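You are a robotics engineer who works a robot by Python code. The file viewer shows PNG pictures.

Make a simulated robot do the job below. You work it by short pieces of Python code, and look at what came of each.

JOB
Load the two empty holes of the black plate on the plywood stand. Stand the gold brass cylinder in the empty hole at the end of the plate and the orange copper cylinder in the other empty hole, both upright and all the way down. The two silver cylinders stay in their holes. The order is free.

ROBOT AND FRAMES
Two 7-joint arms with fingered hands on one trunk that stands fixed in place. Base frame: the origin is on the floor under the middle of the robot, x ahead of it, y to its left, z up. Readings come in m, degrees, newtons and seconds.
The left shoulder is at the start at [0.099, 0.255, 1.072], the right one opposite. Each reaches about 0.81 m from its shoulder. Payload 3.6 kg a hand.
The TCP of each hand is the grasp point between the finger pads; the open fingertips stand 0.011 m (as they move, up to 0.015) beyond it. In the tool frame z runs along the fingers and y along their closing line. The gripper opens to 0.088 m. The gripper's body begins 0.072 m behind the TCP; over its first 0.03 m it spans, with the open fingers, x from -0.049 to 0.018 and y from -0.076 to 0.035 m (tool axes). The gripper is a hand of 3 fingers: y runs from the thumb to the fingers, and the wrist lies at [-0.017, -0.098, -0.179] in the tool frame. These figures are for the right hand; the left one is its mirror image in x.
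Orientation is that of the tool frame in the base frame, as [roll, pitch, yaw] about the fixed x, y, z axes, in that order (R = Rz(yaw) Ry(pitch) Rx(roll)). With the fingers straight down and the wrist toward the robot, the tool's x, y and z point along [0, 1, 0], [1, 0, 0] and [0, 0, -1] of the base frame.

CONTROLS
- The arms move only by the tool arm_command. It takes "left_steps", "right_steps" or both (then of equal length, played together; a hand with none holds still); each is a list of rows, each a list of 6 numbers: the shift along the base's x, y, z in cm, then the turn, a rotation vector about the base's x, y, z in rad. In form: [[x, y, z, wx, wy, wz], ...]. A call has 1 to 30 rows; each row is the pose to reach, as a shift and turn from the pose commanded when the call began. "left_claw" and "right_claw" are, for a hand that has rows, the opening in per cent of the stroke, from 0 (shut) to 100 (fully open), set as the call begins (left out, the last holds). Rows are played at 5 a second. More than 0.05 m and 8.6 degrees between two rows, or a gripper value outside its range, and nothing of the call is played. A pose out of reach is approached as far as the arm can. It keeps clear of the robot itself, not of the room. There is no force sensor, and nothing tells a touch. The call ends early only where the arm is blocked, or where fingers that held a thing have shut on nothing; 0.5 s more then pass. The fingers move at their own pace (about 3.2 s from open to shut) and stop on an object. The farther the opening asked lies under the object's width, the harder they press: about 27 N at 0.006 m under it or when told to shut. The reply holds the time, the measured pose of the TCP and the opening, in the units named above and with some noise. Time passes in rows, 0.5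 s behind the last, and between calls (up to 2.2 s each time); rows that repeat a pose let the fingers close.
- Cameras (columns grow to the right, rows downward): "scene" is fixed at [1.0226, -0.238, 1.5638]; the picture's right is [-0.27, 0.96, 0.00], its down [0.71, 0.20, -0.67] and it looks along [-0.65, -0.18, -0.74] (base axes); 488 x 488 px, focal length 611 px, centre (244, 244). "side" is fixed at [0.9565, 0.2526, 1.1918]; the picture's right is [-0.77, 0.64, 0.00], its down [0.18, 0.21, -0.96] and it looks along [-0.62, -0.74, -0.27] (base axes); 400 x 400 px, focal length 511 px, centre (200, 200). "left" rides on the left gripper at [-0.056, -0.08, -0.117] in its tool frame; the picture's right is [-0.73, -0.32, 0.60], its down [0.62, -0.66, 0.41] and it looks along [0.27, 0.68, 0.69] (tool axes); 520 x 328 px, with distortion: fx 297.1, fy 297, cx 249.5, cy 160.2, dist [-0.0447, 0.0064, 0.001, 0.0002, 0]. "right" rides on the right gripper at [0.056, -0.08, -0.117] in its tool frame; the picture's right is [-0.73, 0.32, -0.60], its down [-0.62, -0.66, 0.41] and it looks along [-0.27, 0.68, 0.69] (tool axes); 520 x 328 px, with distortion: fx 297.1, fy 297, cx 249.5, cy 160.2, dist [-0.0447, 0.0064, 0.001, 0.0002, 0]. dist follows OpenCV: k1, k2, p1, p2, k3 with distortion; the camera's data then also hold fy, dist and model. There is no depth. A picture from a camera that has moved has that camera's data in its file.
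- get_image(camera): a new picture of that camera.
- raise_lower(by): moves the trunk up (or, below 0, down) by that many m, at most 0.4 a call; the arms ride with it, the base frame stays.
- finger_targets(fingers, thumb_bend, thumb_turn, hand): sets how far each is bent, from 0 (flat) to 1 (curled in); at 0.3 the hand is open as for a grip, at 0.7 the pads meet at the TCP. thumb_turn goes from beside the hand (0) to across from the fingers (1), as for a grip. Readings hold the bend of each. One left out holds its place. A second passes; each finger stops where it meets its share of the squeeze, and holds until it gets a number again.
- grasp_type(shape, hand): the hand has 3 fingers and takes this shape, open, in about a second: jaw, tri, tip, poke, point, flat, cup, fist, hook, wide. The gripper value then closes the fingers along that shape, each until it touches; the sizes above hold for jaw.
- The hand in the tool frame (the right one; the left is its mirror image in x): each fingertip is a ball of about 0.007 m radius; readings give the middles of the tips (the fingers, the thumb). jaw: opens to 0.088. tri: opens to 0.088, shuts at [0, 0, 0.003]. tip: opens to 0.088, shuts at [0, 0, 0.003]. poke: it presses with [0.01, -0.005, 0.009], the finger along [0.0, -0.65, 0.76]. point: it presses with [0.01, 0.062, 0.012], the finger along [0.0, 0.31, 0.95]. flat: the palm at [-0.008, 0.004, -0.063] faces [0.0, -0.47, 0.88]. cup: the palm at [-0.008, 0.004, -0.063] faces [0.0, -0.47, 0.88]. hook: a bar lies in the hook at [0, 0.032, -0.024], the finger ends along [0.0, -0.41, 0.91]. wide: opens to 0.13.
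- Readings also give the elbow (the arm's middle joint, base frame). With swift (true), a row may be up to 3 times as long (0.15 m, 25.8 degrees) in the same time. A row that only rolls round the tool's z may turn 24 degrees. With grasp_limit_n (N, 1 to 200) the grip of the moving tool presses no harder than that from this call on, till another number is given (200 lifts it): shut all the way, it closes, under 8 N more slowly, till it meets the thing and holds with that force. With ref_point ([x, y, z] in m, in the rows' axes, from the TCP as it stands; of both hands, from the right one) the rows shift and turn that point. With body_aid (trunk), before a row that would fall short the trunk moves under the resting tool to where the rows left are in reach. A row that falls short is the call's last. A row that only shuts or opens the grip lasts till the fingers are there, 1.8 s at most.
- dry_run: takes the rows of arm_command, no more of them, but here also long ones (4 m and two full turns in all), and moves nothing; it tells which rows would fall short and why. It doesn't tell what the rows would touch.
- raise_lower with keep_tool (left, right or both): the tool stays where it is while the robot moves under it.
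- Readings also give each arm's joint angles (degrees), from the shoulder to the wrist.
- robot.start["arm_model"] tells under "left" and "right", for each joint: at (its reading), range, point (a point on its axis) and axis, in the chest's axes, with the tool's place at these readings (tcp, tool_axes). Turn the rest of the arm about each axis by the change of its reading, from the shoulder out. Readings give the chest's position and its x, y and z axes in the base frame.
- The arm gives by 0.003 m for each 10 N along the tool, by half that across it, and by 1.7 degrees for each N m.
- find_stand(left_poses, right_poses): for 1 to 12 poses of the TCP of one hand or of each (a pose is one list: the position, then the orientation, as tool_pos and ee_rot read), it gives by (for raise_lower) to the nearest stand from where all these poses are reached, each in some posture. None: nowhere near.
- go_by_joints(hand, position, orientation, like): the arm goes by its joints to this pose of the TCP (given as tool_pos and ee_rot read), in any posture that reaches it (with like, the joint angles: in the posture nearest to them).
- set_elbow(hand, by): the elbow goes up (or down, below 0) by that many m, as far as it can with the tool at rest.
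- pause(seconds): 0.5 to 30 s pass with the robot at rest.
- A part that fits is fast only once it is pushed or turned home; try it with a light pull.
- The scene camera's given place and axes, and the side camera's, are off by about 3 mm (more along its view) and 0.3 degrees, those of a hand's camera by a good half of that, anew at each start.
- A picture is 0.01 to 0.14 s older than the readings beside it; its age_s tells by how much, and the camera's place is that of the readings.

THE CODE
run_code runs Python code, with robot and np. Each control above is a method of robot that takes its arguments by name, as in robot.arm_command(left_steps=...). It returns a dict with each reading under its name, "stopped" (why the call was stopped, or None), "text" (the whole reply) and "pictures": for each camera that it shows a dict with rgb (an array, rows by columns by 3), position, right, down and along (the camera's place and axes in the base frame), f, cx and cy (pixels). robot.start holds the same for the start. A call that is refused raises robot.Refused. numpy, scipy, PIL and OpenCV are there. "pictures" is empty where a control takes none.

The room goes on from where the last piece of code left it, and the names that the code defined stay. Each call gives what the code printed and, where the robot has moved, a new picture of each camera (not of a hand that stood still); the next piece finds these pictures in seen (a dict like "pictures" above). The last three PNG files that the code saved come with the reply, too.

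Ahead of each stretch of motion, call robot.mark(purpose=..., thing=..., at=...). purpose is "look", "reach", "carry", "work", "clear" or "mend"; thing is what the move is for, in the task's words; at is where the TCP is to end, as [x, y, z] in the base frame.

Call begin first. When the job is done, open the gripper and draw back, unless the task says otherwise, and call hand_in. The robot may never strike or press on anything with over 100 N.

Request:
begin()

```text
The code runs in /workdir/runs/start0.
time_s: 0.0
left_tool_pos: [0.4685, -0.0874, 1.1612]
left_ee_rot: [-179.8, -0.1, 90.0]
left_width: 0.0874
left_shape: jaw
left_bend: [0.3, 0.3, 0.97]
left_fingertips: [[-0.0101, 0.0505, 0.0034], [0.0098, 0.0513, 0.0028], [0.0003, -0.0507, 0.0006]]
left_joint angles: [125.1, -8.0, -62.1, 79.1, 68.9, -115.5, 78.8]
left_elbow: [0.3761, 0.1883, 1.2039]
right_tool_pos: [0.3721, -0.4352, 1.1858]
right_ee_rot: [-179.9, 0.0, 89.8]
right_width: 0.0878
right_shape: jaw
right_bend: [0.3, 0.3, 0.97]
right_fingertips: [[0.0106, 0.051, 0.0026], [-0.0102, 0.0508, 0.0026], [-0.0003, -0.0513, 0.0009]]
right_joint angles: [47.4, 123.5, 1.6, 109.9, 121.9, -79.0, 17.7]
right_elbow: [0.0211, -0.5154, 1.2324]
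trunk travel left (down, up): [-0.217, 0.54]
chest position: [0.0827, -0.0012, 1.0748]
chest axes: [[0.9779, -0.0001, -0.209], [0.0004, 1.0, 0.0015], [0.209, -0.0016, 0.9779]]
at 0 s; pictures: scene, right, left, side
```

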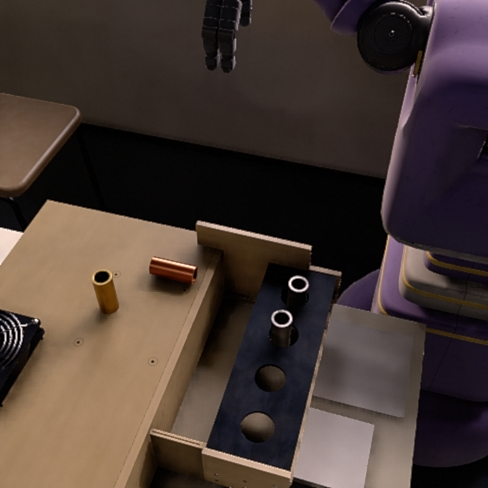

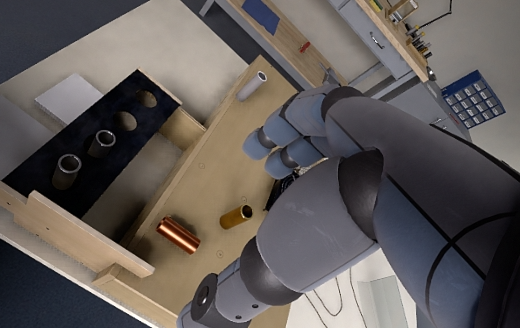

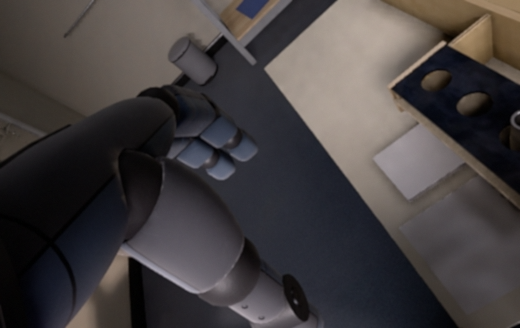

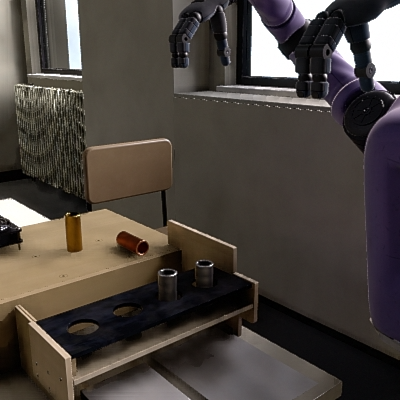

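```python
from PIL import Image
import json
P=robot.start['pictures']
for k,v in P.items():
    print(k,{a:b for a,b in v.items() if a!='rgb'}, v['rgb'].shape)
print({k:v for k,v in robot.start.items() if k not in('pictures',)})
def crop(p,box,s,name):
    im=Image.fromarray(p['rgb'] if isinstance(p,dict) else p).crop(box)
    im=im.resize((im.width*s,im.height*s),Image.BICUBIC); im.save(name)
crop(P['scene'],(60,200,360,488),4,'a.png')
crop(P['side'],(0,190,280,400),4,'b.png')
crop(P['right'],(0,40,300,300),4,'c.png')
```

```text
scene {'position': array([ 1.0226, -0.238 ,  1.5638]), 'right': array([-0.2733,  0.9619,  0.    ]), 'down': array([ 0.7118,  0.2022, -0.6726]), 'along': array([-0.647 , -0.1838, -0.74  ]), 'f': 611.1, 'cx': 244.0, 'cy': 244.0, 'age_s': 0.028} (488, 488, 3)
right {'position': array([ 0.2928, -0.3806,  1.3021]), 'right': array([ 0.3197, -0.7365,  0.596 ]), 'down': array([-0.6668, -0.6218, -0.4107]), 'along': array([ 0.6732, -0.2661, -0.6899]), 'f': 297.1, 'cx': 249.5, 'cy': 160.2, 'fy': 297.0, 'dist': array([-0.0447,  0.0064,  0.001 ,  0.0002,  0.    ]), 'model': 'radial', 'age_s': 0.022} (328, 520, 3)
left {'position': array([ 0.3898, -0.143 ,  1.2801]), 'right': array([-0.3191, -0.734 , -0.5995]), 'down': array([-0.6651,  0.6241, -0.4101]), 'along': array([ 0.6752,  0.2679, -0.6873]), 'f': 297.1, 'cx': 249.5, 'cy': 160.2, 'fy': 297.0, 'dist': array([-0.0447,  0.0064,  0.001 ,  0.0002,  0.    ]), 'model': 'radial', 'age_s': 0.021} (328, 520, 3)
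side {'position': array([0.9565, 0.2526, 1.1918]), 'right': array([-0.765 ,  0.6441,  0.    ]), 'down': array([ 0.1752,  0.2081, -0.9623]), 'along': array([-0.6198, -0.7361, -0.272 ]), 'f': 511.2, 'cx': 200.0, 'cy': 200.0, 'age_s': 0.048} (400, 400, 3)
{'stopped': None, 'text': 'time_s: 0.0\nleft_tool_pos: [0.4685, -0.0874, 1.1612]\nleft_ee_rot: [-179.8, -0.1, 90.0]\nleft_width: 0.0874\nleft_shape: jaw\nleft_bend: [0.3, 0.3, 0.97]\nleft_fingertips: [[-0.0101, 0.0505, 0.0034], [0.0098, 0.0513, 0.0028], [0.0003, -0.0507, 0.0006]]\nleft_joint angles: [125.1, -8.0, -62.1, 79.1, 68.9, -115.5, 78.8]\nleft_elbow: [0.3761, 0.1883, 1.2039]\nright_tool_pos: [0.3721, -0.4352, 1.1858]\nright_ee_rot: [-179.9, 0.0, 89.8]\nright_width: 0.0878\nright_shape: jaw\nright_bend: [0.3, 0.3, 0.97]\nright_fingertips: [[0.0106, 0.051, 0.0026], [-0.0102, 0.0508, 0.0026], [-0.0003, -0.0513, 0.0009]]\nright_joint angles: [47.4, 123.5, 1.6, 109.9, 121.9, -79.0, 17.7]\nright_elbow: [0.0211, -0.5154, 1.2324]\ntrunk travel left (down, up): [-0.217, 0.54]\nchest position: [0.0827, -0.0012, 1.0748]\nchest axes: [[0.9779, -0.0001, -0.209], [0.0004, 1.0, 0.0015], [0.209, -0.0016, 0.9779]]', 'time_s': 0.0, 'left_tool_pos': [0.4685, -0.0874, 1.1612], 'left_ee_rot': [-179.8, -0.1, 90.0], 'left_width': 0.0874, 'left_shape': 'jaw', 'left_bend': [0.3, 0.3, 0.97], 'left_fingertips': [[-0.0101, 0.0505, 0.0034], [0.0098, 0.0513, 0.0028], [0.0003, -0.0507, 0.0006]], 'left_joint angles': [125.1, -8.0, -62.1, 79.1, 68.9, -115.5, 78.8], 'left_elbow': [0.3761, 0.1883, 1.2039], 'right_tool_pos': [0.3721, -0.4352, 1.1858], 'right_ee_rot': [-179.9, 0.0, 89.8], 'right_width': 0.0878, 'right_shape': 'jaw', 'right_bend': [0.3, 0.3, 0.97], 'right_fingertips': [[0.0106, 0.051, 0.0026], [-0.0102, 0.0508, 0.0026], [-0.0003, -0.0513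, 0.0009]], 'right_joint angles': [47.4, 123.5, 1.6, 109.9, 121.9, -79.0, 17.7], 'right_elbow': [0.0211, -0.5154, 1.2324], 'trunk travel left (down, up)': [-0.217, 0.54], 'chest position': [0.0827, -0.0012, 1.0748], 'chest axes': [[0.9779, -0.0001, -0.209], [0.0004, 1.0, 0.0015], [0.209, -0.0016, 0.9779]], 'arm_model': {'left': {'at': [125.12, -7.97, -62.12, 79.1, 68.92, -115.47, 78.84], 'range': [[-66.0, 170.0], [-23.0, 147.0], [-147.0, 147.0], [2.0, 144.0], [-164.0, 164.0], [-115.0, 115.0], [-172.0, 172.0]], 'point': [[0.0165, 0.1882, 0.0001], [0.0165, 0.2563, 0.0], [0.0922, 0.2433, 0.0536], [0.2579, 0.1877, 0.1877], [0.2636, 0.107, 0.2406], [0.2223, -0.0664, 0.3218], [0.2639, -0.0664, 0.2859]], 'axis': [[-0.0003, -1.0, 0.0015], [-0.5779, 0.0014, 0.8161], [-0.8082, 0.1381, -0.5726], [0.4578, -0.4643, -0.7582], [0.2111, 0.8852, -0.4147], [-0.6412, -0.1948, -0.7423], [-0.7569, 0.0009, 0.6535]], 'slides': [False, False, False, False, False, False, False], 'tcp': [0.3557, -0.0834, 0.1676], 'tool_axes': [[-0.0002, 1.0, -0.0016], [0.9775, 0.0005, 0.2112], [0.2112, -0.0015, -0.9774]]}, 'right': {'at': [47.42, 123.55, 1.64, 109.89, 121.87, -78.99, 17.73], 'range': [[-66.0, 170.0], [-23.0, 147.0], [-147.0, 147.0], [2.0, 144.0], [-164.0, 164.0], [-115.0, 115.0], [-172.0, 172.0]], 'point': [[0.0164, -0.1849, 0.0007], [0.0164, -0.253, 0.0008], [-0.0218, -0.3309, 0.0358], [-0.0919, -0.5123, 0.1394], [-0.0269, -0.5074, 0.2108], [0.1212, -0.4488, 0.3248], [0.1628, -0.4489, 0.2888]], 'axis': [[-0.0003, -1.0, 0.0015], [-0.6743, -0.0009, -0.7385], [-0.4084, -0.8327, 0.3739], [-0.6343, 0.5534, 0.5398], [0.7562, 0.299, 0.5821], [0.1983, -0.9524, 0.2315], [0.7565, -0.0014, -0.654]], 'slides': [False, False, False, False, False, False, False], 'tcp': [0.2545, -0.4324, 0.1704], 'tool_axes':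 [[0.0008, 1.0, -0.0013], [0.9776, -0.0005, 0.2106], [0.2106, -0.0014, -0.9776]]}}}
at 0 s; pictures: a.png, b.png, c.png
```

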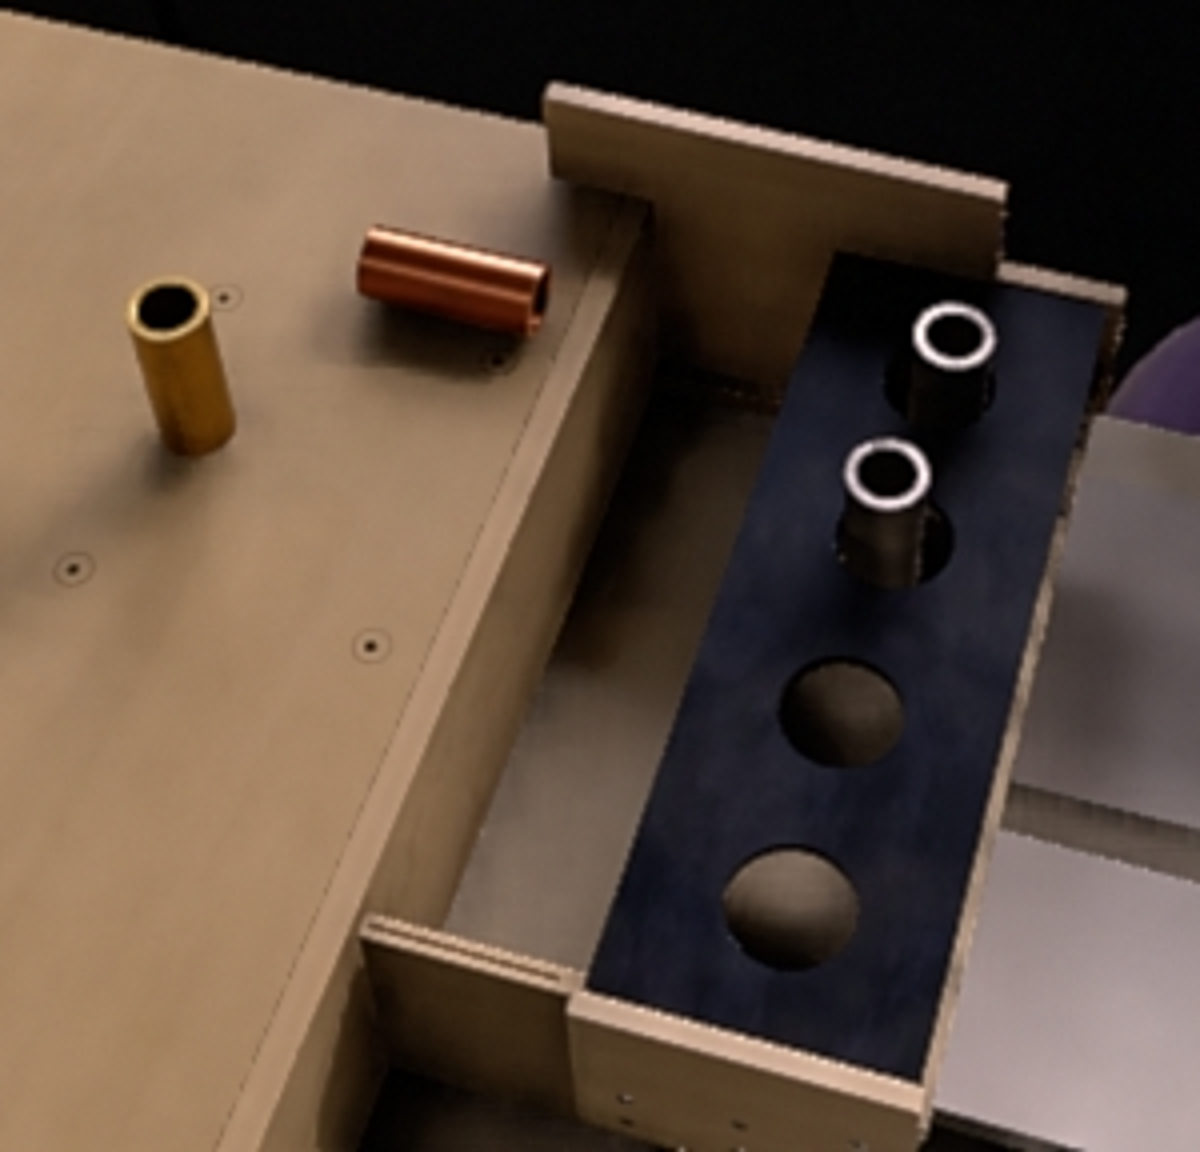

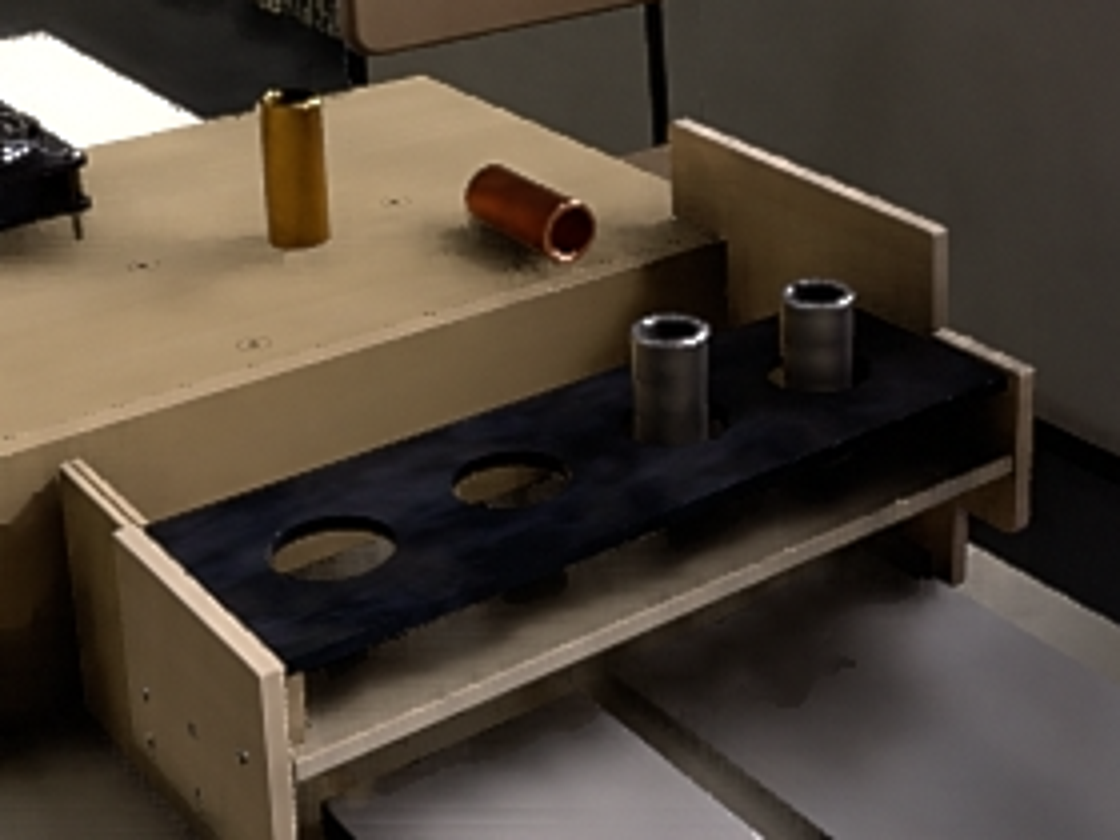

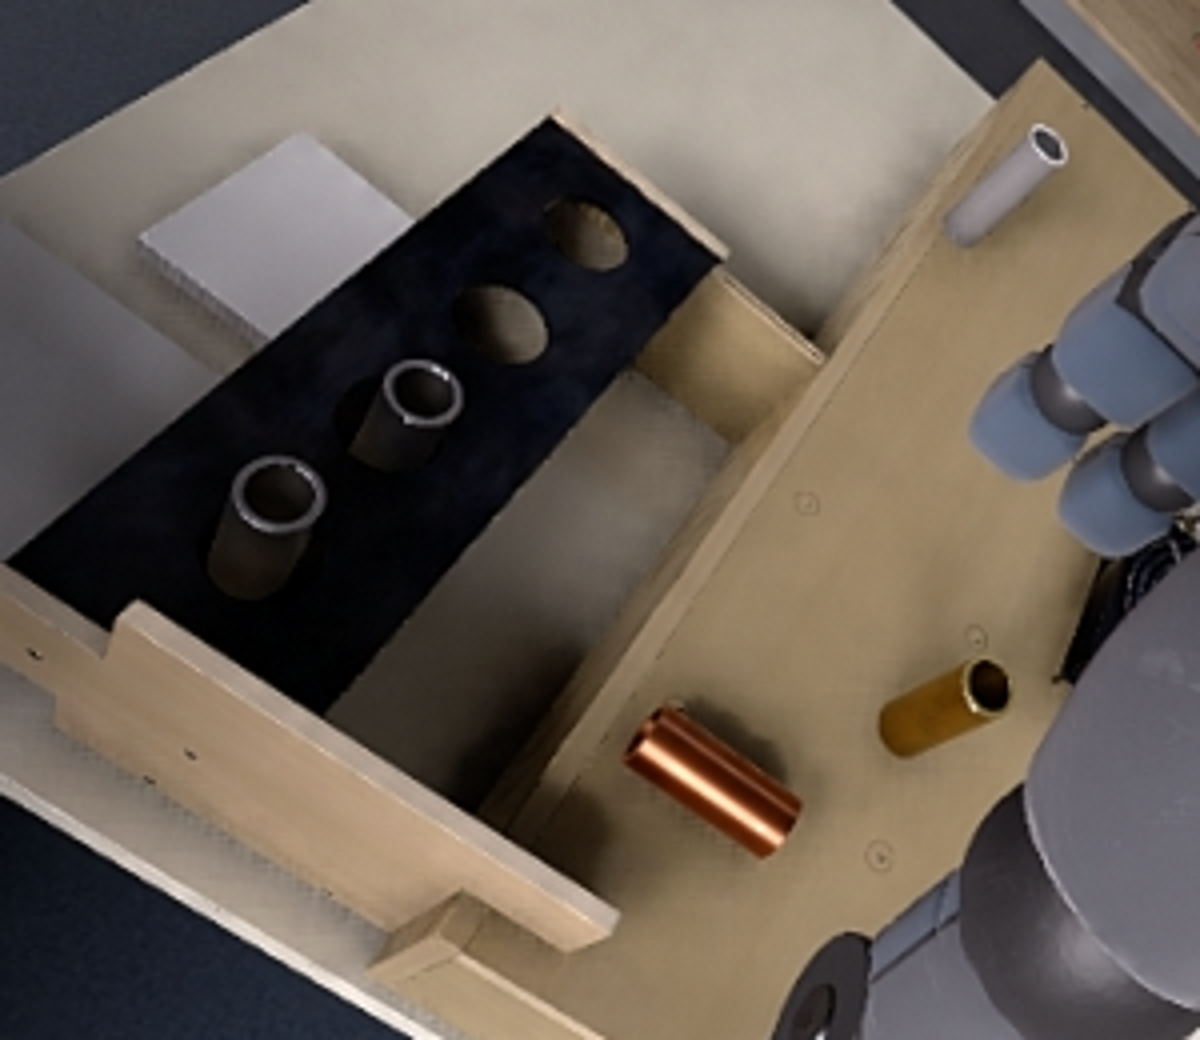

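```python
import cv2
from scipy.spatial.transform import Rotation as Rot
np.set_printoptions(precision=4,suppress=True,linewidth=150)
def camR(p):
    M=np.array([p['right'],p['down'],p['along']],float)
    U,_,Vt=np.linalg.svd(M); return U@Vt
def K(p): return np.array([[p['f'],0,p['cx']],[0,p.get('fy',p['f']),p['cy']],[0,0,1.]])
def ray(p,uv):
    d=np.array(p.get('dist',np.zeros(5)),float)
    x=cv2.undistortPoints(np.array([[uv]],float),K(p),d)[0,0]
    r=camR(p).T@np.array([x[0],x[1],1]); return np.array(p['position'],float),r/np.linalg.norm(r)
def proj(p,X):
    X=np.atleast_2d(X).astype(float); Y=(X-np.array(p['position']))@camR(p).T
    d=np.array(p.get('dist',np.zeros(5)),float)
    return cv2.projectPoints(Y,np.zeros(3),np.zeros(3),K(p),d)[0][:,0]
def tri(obs):
    A=np.zeros((3,3));b=np.zeros(3)
    for p,uv in obs:
        o,r=ray(p,uv);M=np.eye(3)-np.outer(r,r);A+=M;b+=M@o
    X=np.linalg.solve(A,b)
    return X,[np.round(proj(p,X)[0]-np.array(uv),1) for p,uv in obs]
def onz(p,uv,z):
    o,r=ray(p,uv);return o+r*(z-o[2])/r[2]
S=lambda x,y:(P['scene'],(60+x/4,200+y/4))
D=lambda x,y:(P['side'],(x/4,190+y/4))
R_=lambda x,y:(P['right'],(x/4,40+y/4))
F={'goldtop':[S(169,305),D(291,97),R_(987,687)],
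'sil1':[S(954,335),D(818,293),R_(279,493)],
'sil2':[S(888,473),D(671,328),R_(423,393)],
'hole3':[S(841,712),D(512,479),R_(501,324)],
'hole4':[S(790,907),D(333,547),R_(586,233)],
'cu_near':[S(540,297),D(571,230),R_(647,733)],
'cu_far':[S(370,262),D(487,192),R_(783,831)],
'screw1':[S(371,646),D(253,344),R_(806,503)],
'screw2':[S(74,569),D(143,265),R_(976,636)],
'screw3':[S(224,297),D(394,201),R_(879,856)],
'boardtopA':[S(548,90),D(676,122),R_(620,918)],
'boardtopB':[S(1005,190),D(940,231),R_(133,604)],
'platecorner':[S(585,988),D(145,525),R_(722,262)],
'platecorner2':[S(922,1085),D(287,672),R_(552,117)],
}
for k,v in F.items():
    print(k,*tri(v),' 2cam',tri(v[:2])[0])
```

```text
goldtop [ 0.5687 -0.5651  0.9188] [array([1.6, 0.5]), array([-1. , -0.5]), array([0.2, 0.9])]  2cam [ 0.5655 -0.5691  0.9158]
sil1 [ 0.4775 -0.3095  0.8813] [array([ 1.7, -0. ]), array([-1.7, -0.3]), array([-0.5,  1.1])]  2cam [ 0.4737 -0.3118  0.878 ]
sil2 [ 0.5419 -0.3187  0.8816] [array([ 1.6, -0.4]), array([-1.8, -0.2]), array([-0.5,  0.8])]  2cam [ 0.539  -0.3205  0.8787]
hole3 [ 0.6145 -0.3155  0.8453] [array([ 1.6, -0.4]), array([-1.6, -0.2]), array([-0.1,  0.7])]  2cam [ 0.6123 -0.3175  0.8425]
hole4 [ 0.6857 -0.3133  0.8458] [array([ 2.2, -0.3]), array([-1.8, -0.4]), array([0.1, 0.9])]  2cam [ 0.6834 -0.316   0.8422]
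cu_near [ 0.4901 -0.4627  0.8659] [array([1.2, 0.2]), array([-1.5, -0.5]), array([-0.7,  0.9])]  2cam [ 0.4862 -0.4655  0.8624]
cu_far [ 0.4902 -0.5308  0.8644] [array([0.7, 0. ]), array([-0.9, -0.3]), array([-0.5,  0.6])]  2cam [ 0.4879 -0.5326  0.8622]
screw1 [ 0.6374 -0.4719  0.8508] [array([2. , 0.3]), array([-1.3, -0.6]), array([0.1, 0.9])]  2cam [ 0.6344 -0.4759  0.8469]
screw2 [ 0.6375 -0.5809  0.8515] [array([2. , 0.5]), array([-1.4, -0.7]), array([0.1, 0.9])]  2cam [ 0.6341 -0.586   0.8471]
screw3 [ 0.5118 -0.5812  0.8511] [array([1.6, 0.5]), array([-1. , -0.4]), array([0.3, 0.9])]  2cam [ 0.5082 -0.5856  0.8476]
boardtopA [ 0.4171 -0.4825  0.8965] [array([1.2, 0.7]), array([-1.5, -0.9]), array([-1.1,  1.5])]  2cam [ 0.4114 -0.4863  0.8922]
boardtopB [ 0.4169 -0.3051  0.8939] [array([1.3, 0.5]), array([-1.9, -0.7]), array([-1.6,  1.3])]  2cam [ 0.4118 -0.3072  0.8901]
platecorner [ 0.7279 -0.3679  0.8459] [array([ 1.3, -0.7]), array([-2.2, -0.4]), array([-0.6,  0.6])]  2cam [ 0.7261 -0.3696  0.8428]
platecorner2 [ 0.7293 -0.2614  0.8441] [array([2. , 0.3]), array([-2.7, -1.5]), array([-0.9,  1.1])]  2cam [ 0.7261 -0.2638  0.8387]
at 0 s; pictures: none, as the robot has not moved
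```

```python
def cropg(p,box,s,name,g=0.6):
    a=(p['rgb'] if isinstance(p,dict) else p).astype(float)/255
    a=(a**g*255).astype(np.uint8)
    crop(a,box,s,name)
cropg(P['left'],(360,0,520,220),5,'a.png')
cropg(P['scene'],(80,240,220,330),9,'b.png')
cropg(P['side'],(50,200,170,270),10,'c.png')
```

```text
at 0 s; pictures: a.png, b.png, c.png
```

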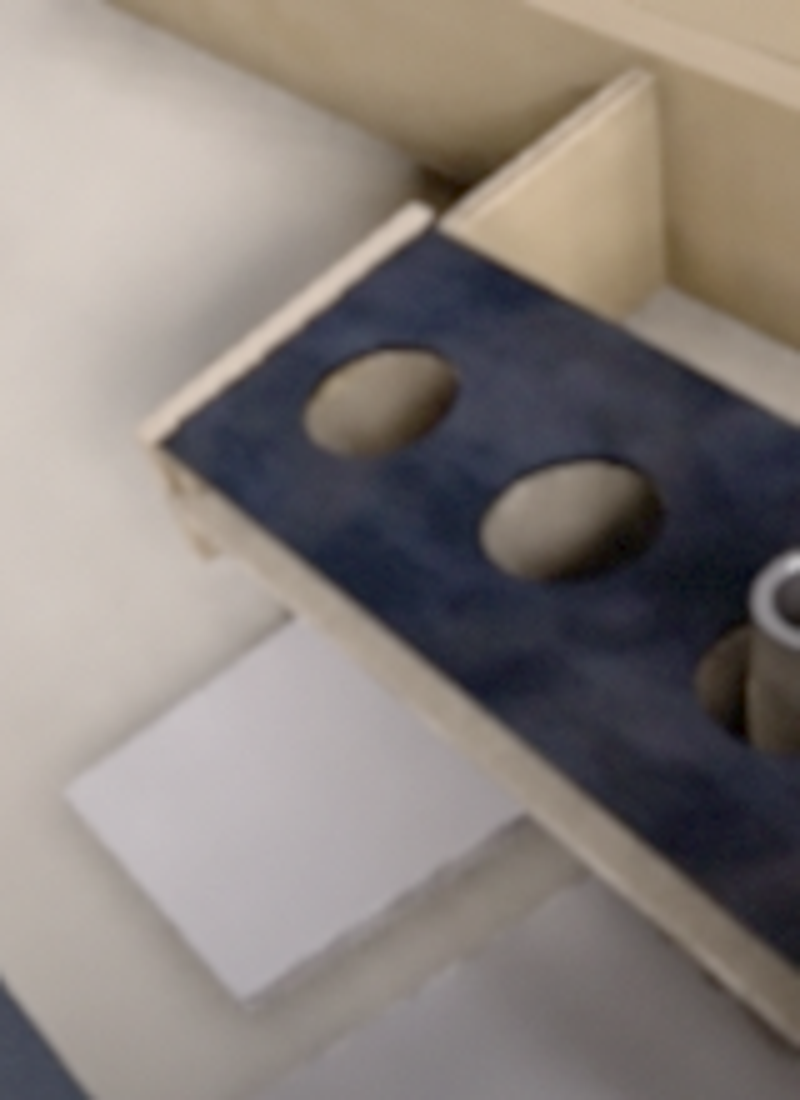

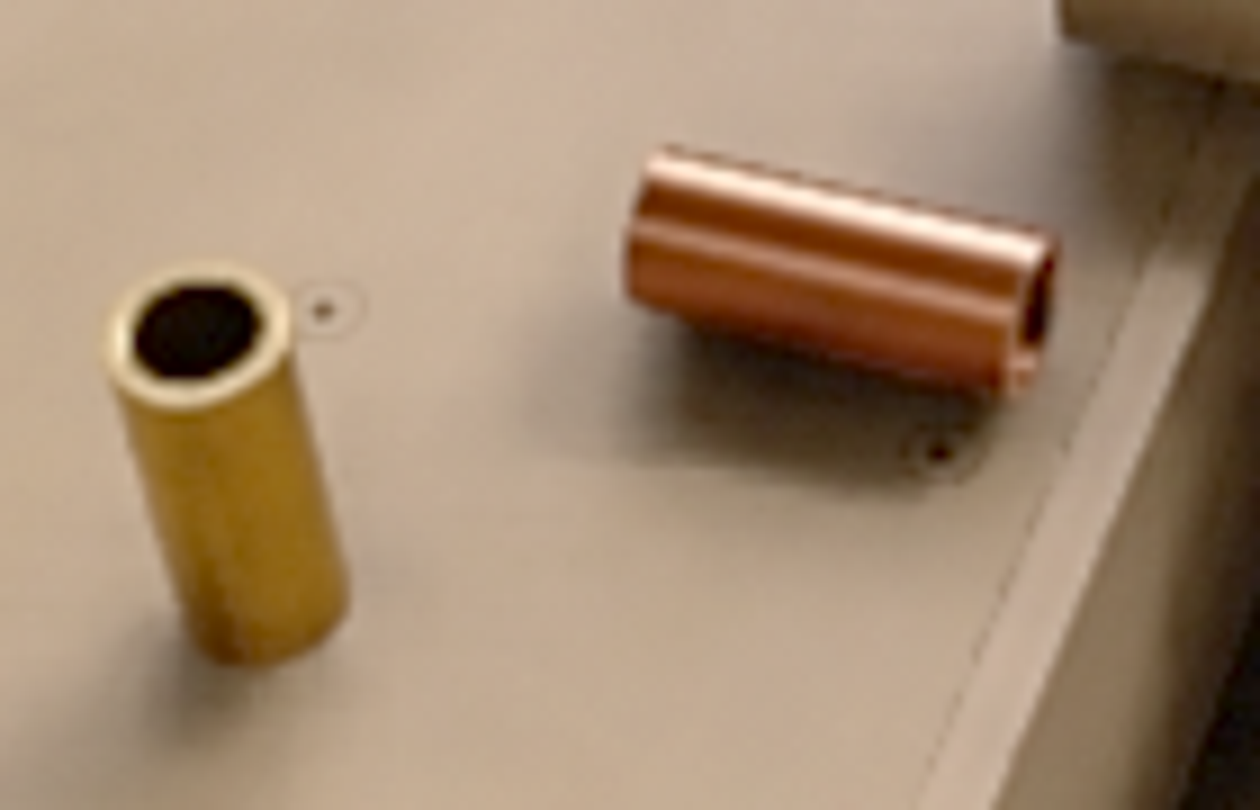

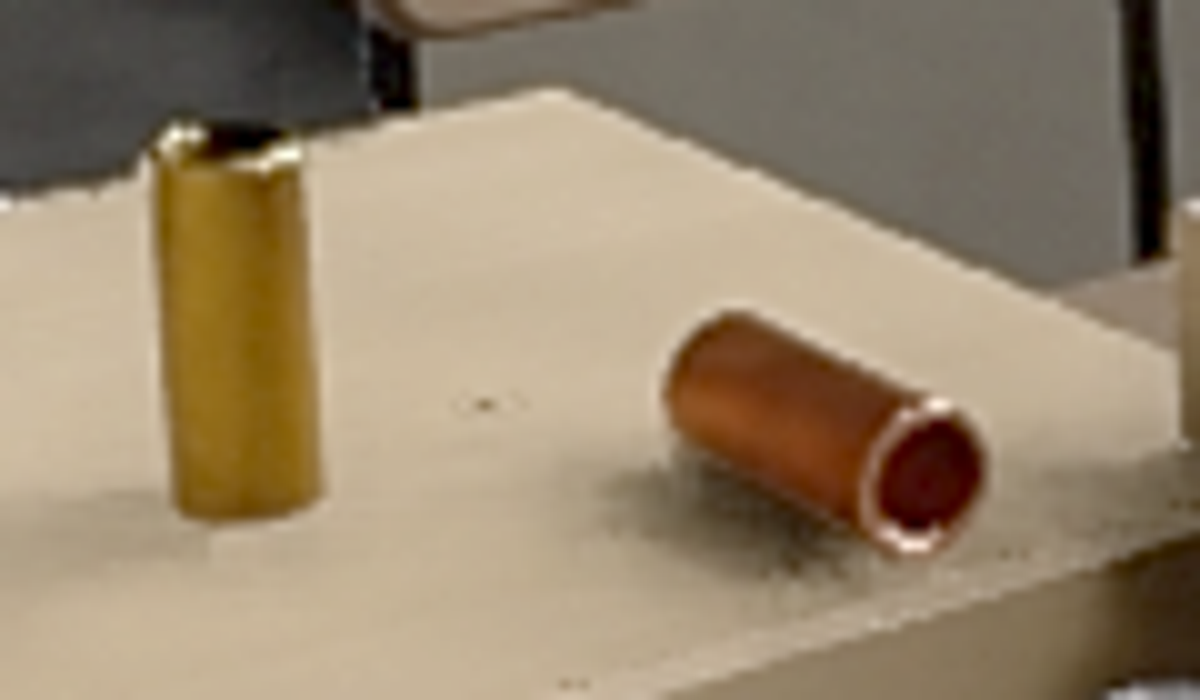

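```python
from scipy.optimize import least_squares
L_=lambda x,y:(P['left'],(360+x/5,y/5))
F['hole4'].append(L_(382,400)); F['hole3'].append(L_(573,519))
F['platecorner'].append(L_(436,226));F['platecorner2'].append(L_(161,444))
F['whitecorner']=[R_(139,238),L_(245,1000)]
F['whitecorner2']=[R_(300,133),L_(66,793)]
names={id(P[k]):k for k in P}
OBS={k:[(names[id(p)],p,uv) for p,uv in v] for k,v in F.items()}
cams=['scene','side','right','left']
def adj(p,c):
    # c: 6 params in camera frame
    q=dict(p);Rm=camR(p)
    q['position']=np.array(p['position'])+Rm.T@c[:3]
    Rn=Rot.from_rotvec(c[3:]).as_matrix().T@Rm
    q['right'],q['down'],q['along']=Rn
    return q
sig={'scene':[.003,.003,.005]+[np.radians(.25)]*3,'side':[.003,.003,.005]+[np.radians(.25)]*3,'right':[.0015]*3+[np.radians(.17)]*3,'left':[.0015]*3+[np.radians(.17)]*3}
def BA(OBS):
    keys=list(OBS)
    X0=np.array([tri([(p,uv) for n,p,uv in OBS[k]])[0] for k in keys])
    def res(v):
        C=dict(zip(cams,v[:24].reshape(4,6)));X=v[24:].reshape(-1,3);r=[]
        for k,x in zip(keys,X):
            for n,p,uv in OBS[k]:
                r+=list((proj(adj(p,C[n]),x)[0]-uv)/0.4)
        for n in cams:r+=list(C[n]/sig[n])
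        return np.array(r)
    s=least_squares(res,np.r_[np.zeros(24),X0.ravel()],loss='soft_l1',f_scale=2,x_scale=0.003)
    C=dict(zip(cams,s.x[:24].reshape(4,6)));X=dict(zip(keys,s.x[24:].reshape(-1,3)))
    print('rms',np.sqrt(np.mean(s.fun[:-24]**2))*.4)
    return C,X
C,X=BA(OBS)
for k in C:print(k,C[k][:3]*1000,np.degrees(C[k][3:]))
for k in X:print(k,X[k])
from PIL import ImageDraw
def circ(c,ax,r,n=40):
    ax=np.array(ax,float);ax/=np.linalg.norm(ax);u=np.cross(ax,[.3,.5,.8]);u/=np.linalg.norm(u);v=np.cross(ax,u)
    t=np.linspace(0,2*np.pi,n);return np.array(c)+r*(np.outer(np.cos(t),u)+np.outer(np.sin(t),v))
def overlay(p,box,s,curves,name,g=.6):
    a=((p['rgb']/255.)**g*255).astype(np.uint8)
    im=Image.fromarray(a).crop(box);im=im.resize((im.width*s,im.height*s),Image.BICUBIC);d=ImageDraw.Draw(im)
    for c in curves:
        uv=(proj(p,c)-box[:2])*s
        d.line([tuple(x) for x in uv],fill=(0,255,0),width=1)
    im.save(name)
zt=np.mean([X[k][2] for k in('screw1','screw2','screw3')])
Z=[0,0,1];gb=X['goldtop'].copy();gb[2]=zt
cv=[circ(X['goldtop'],Z,.014),circ(gb,Z,.014),circ(X['hole3'],Z,.021),circ(X['hole4'],Z,.021),circ(X['sil1'],Z,.015),circ(X['sil2'],Z,.015),circ(X['cu_near'],[0,1,0],.014),circ(X['cu_far'],[0,1,0],.014)]
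overlay(adj(P['scene'],C['scene']),(80,240,330,460),5,cv,'a.png')
overlay(adj(P['side'],C['side']),(50,200,230,350),7,cv,'b.png')
overlay(adj(P['right'],C['right']),(40,80,270,270),6,cv,'c.png')
```

```text
rms 0.28938988190702214
scene [ 0.947  -0.0177  1.1882] [-0.1116  0.0194 -0.2097]
side [-4.6282  0.2338  0.9717] [-0.01    0.0526 -0.0535]
right [-0.4462  0.3182 -0.0555] [-0.0826  0.0207 -0.0258]
left [-0.4862  0.0622 -0.3635] [-0.0459 -0.0546 -0.1294]
goldtop [ 0.5699 -0.5654  0.9174]
sil1 [ 0.4787 -0.3098  0.8806]
sil2 [ 0.5431 -0.3188  0.8808]
hole3 [ 0.6162 -0.3153  0.845 ]
hole4 [ 0.6871 -0.3132  0.8454]
cu_near [ 0.4913 -0.4629  0.8647]
cu_far [ 0.4914 -0.5311  0.8629]
screw1 [ 0.6387 -0.4721  0.8497]
screw2 [ 0.6387 -0.5812  0.85  ]
screw3 [ 0.5129 -0.5816  0.8496]
boardtopA [ 0.4184 -0.4829  0.8956]
boardtopB [ 0.4182 -0.3056  0.8933]
platecorner [ 0.7288 -0.3676  0.8447]
platecorner2 [ 0.7299 -0.2616  0.843 ]
whitecorner [ 0.5937 -0.1658  0.753 ]
whitecorner2 [ 0.6973 -0.1667  0.752 ]
at 0 s; pictures: a.png, b.png, c.png
```

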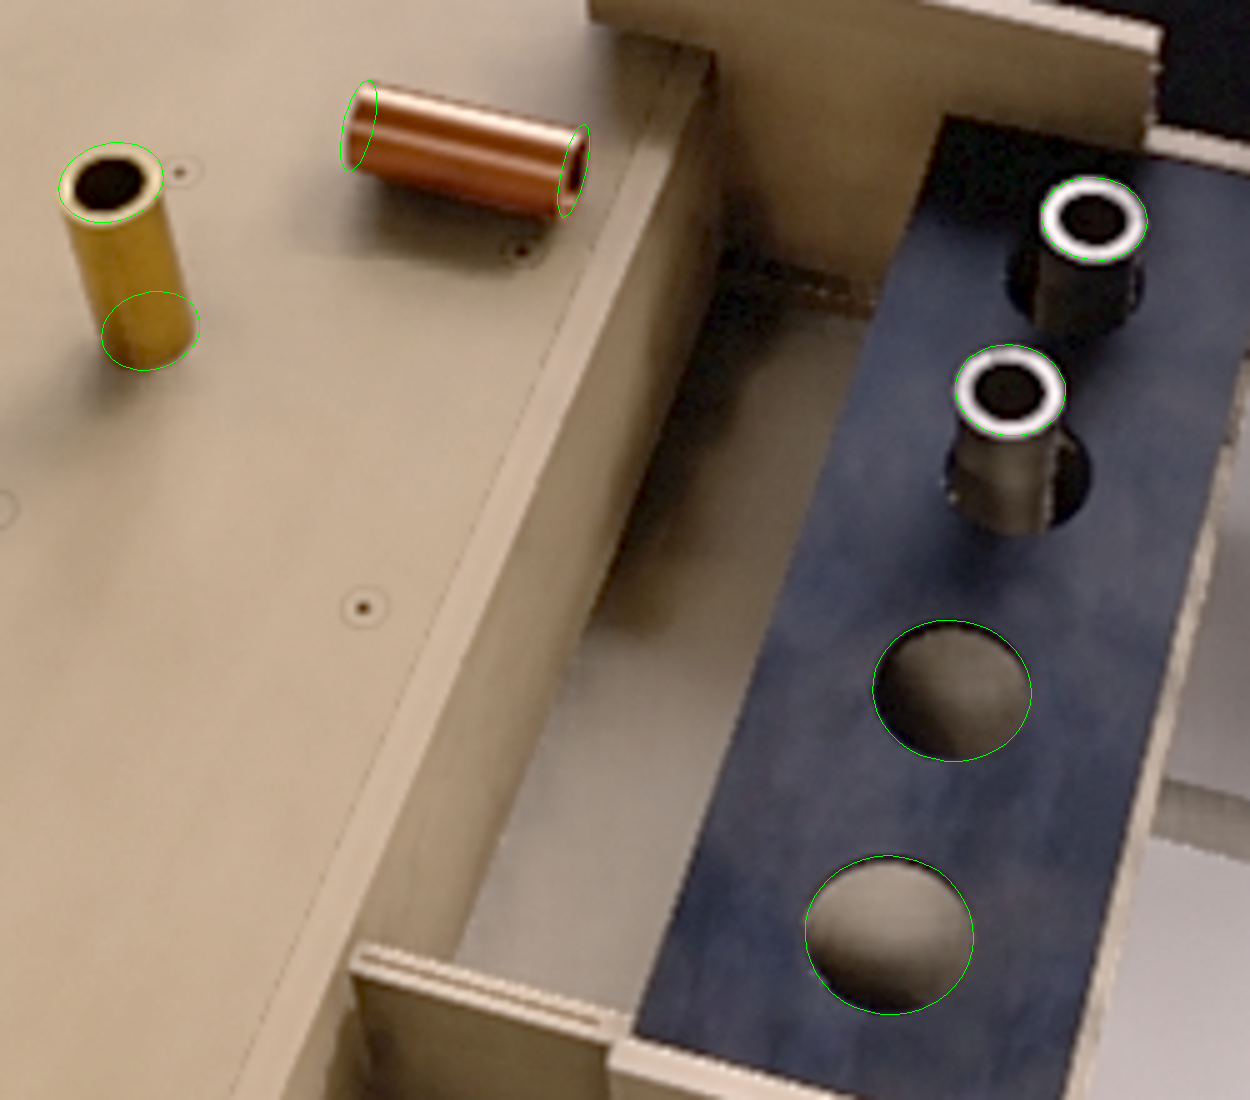

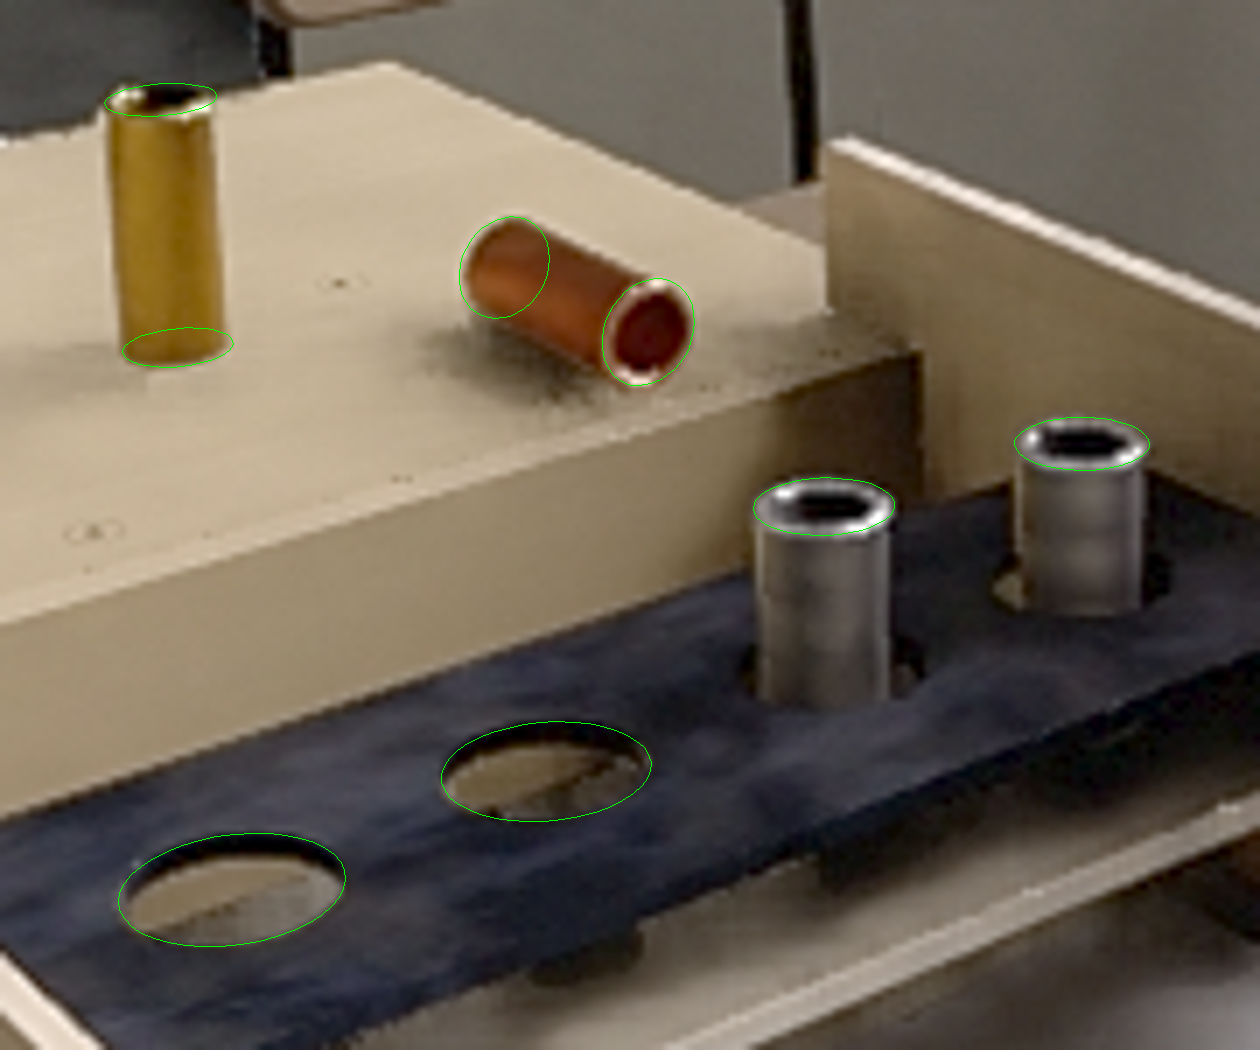

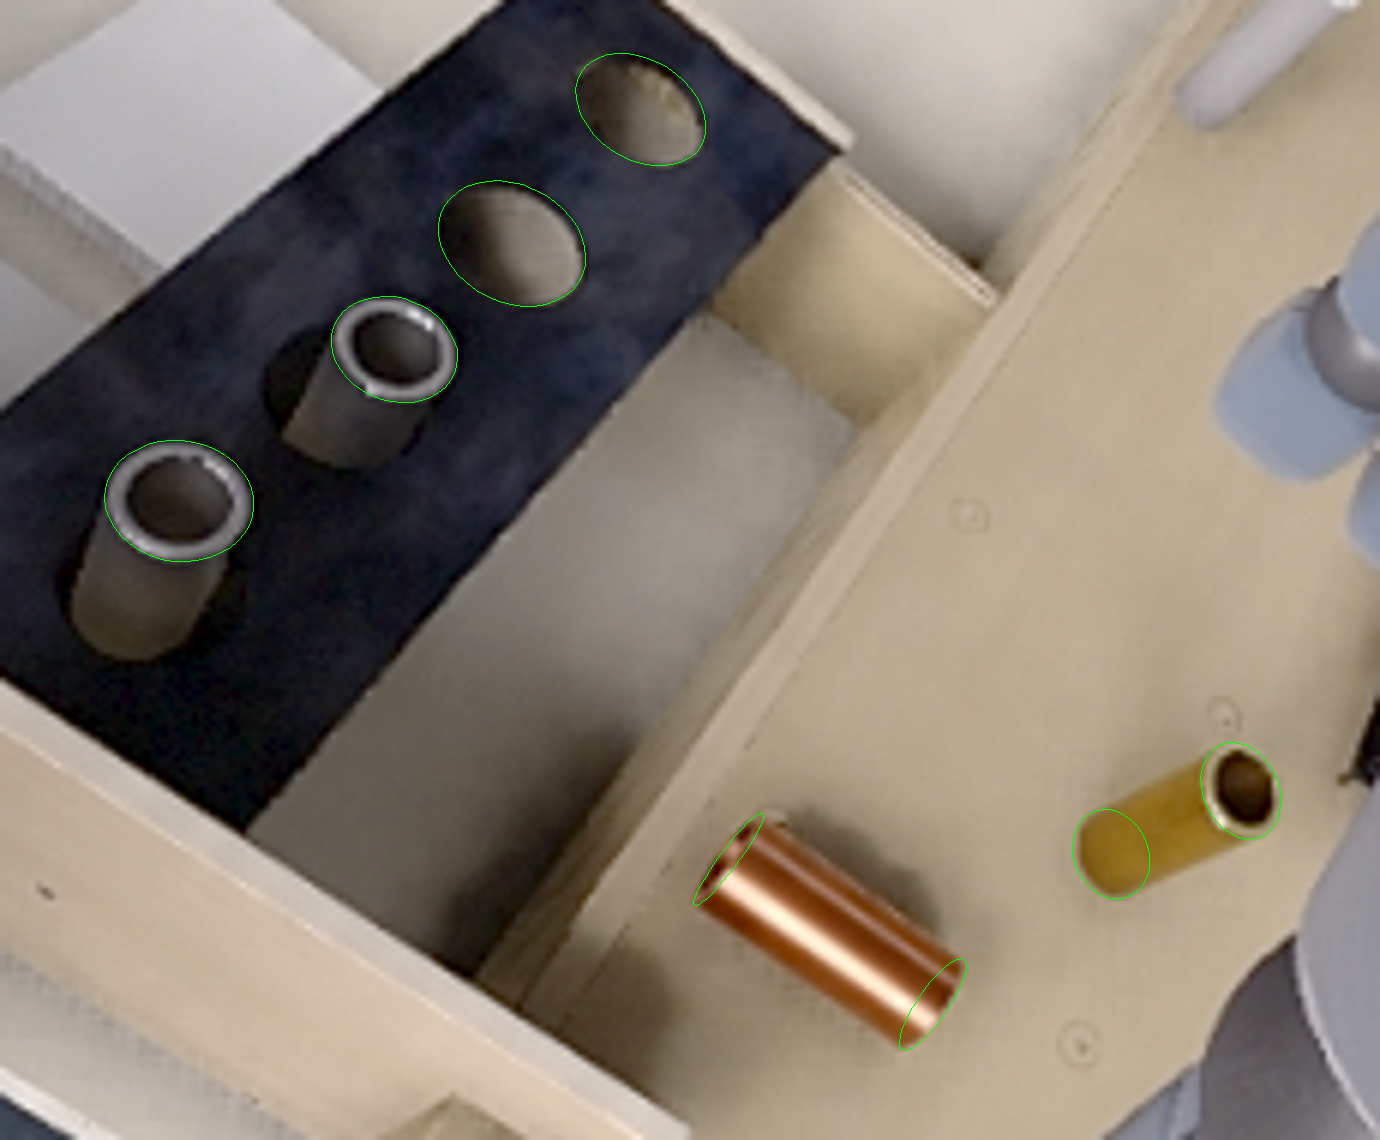

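```python
cropg(P['side'],(160,0,400,120),6,'a.png',.45)
cropg(P['scene'],(180,0,280,90),10,'b.png',.45)
cropg(P['side'],(50,270,270,400),6,'c.png',.5)
sd=adj(P['side'],C['side']);sc=adj(P['scene'],C['scene'])
def ony(p,uv,y):
    o,r=ray(p,uv);return o+r*(y-o[1])/r[1]
for uv in [(300/4,190+758/4),(1008/4,190+456/4)]:
    for y in(-.258,-.262,-.266): print(ony(sd,uv,y))
print(onz(sc,(60+1108/4,200+308/4),.845),onz(sd,(1008/4,190+378/4),.845))
```

```text
[ 0.7293 -0.258   0.8139]
[ 0.7275 -0.262   0.8109]
[ 0.7257 -0.266   0.8079]
[ 0.424  -0.258   0.8133]
[ 0.4198 -0.262   0.8103]
[ 0.4156 -0.266   0.8074]
[ 0.4218 -0.261   0.845 ] [ 0.4218 -0.2615  0.845 ]
at 0 s; pictures: a.png, b.png, c.png
```

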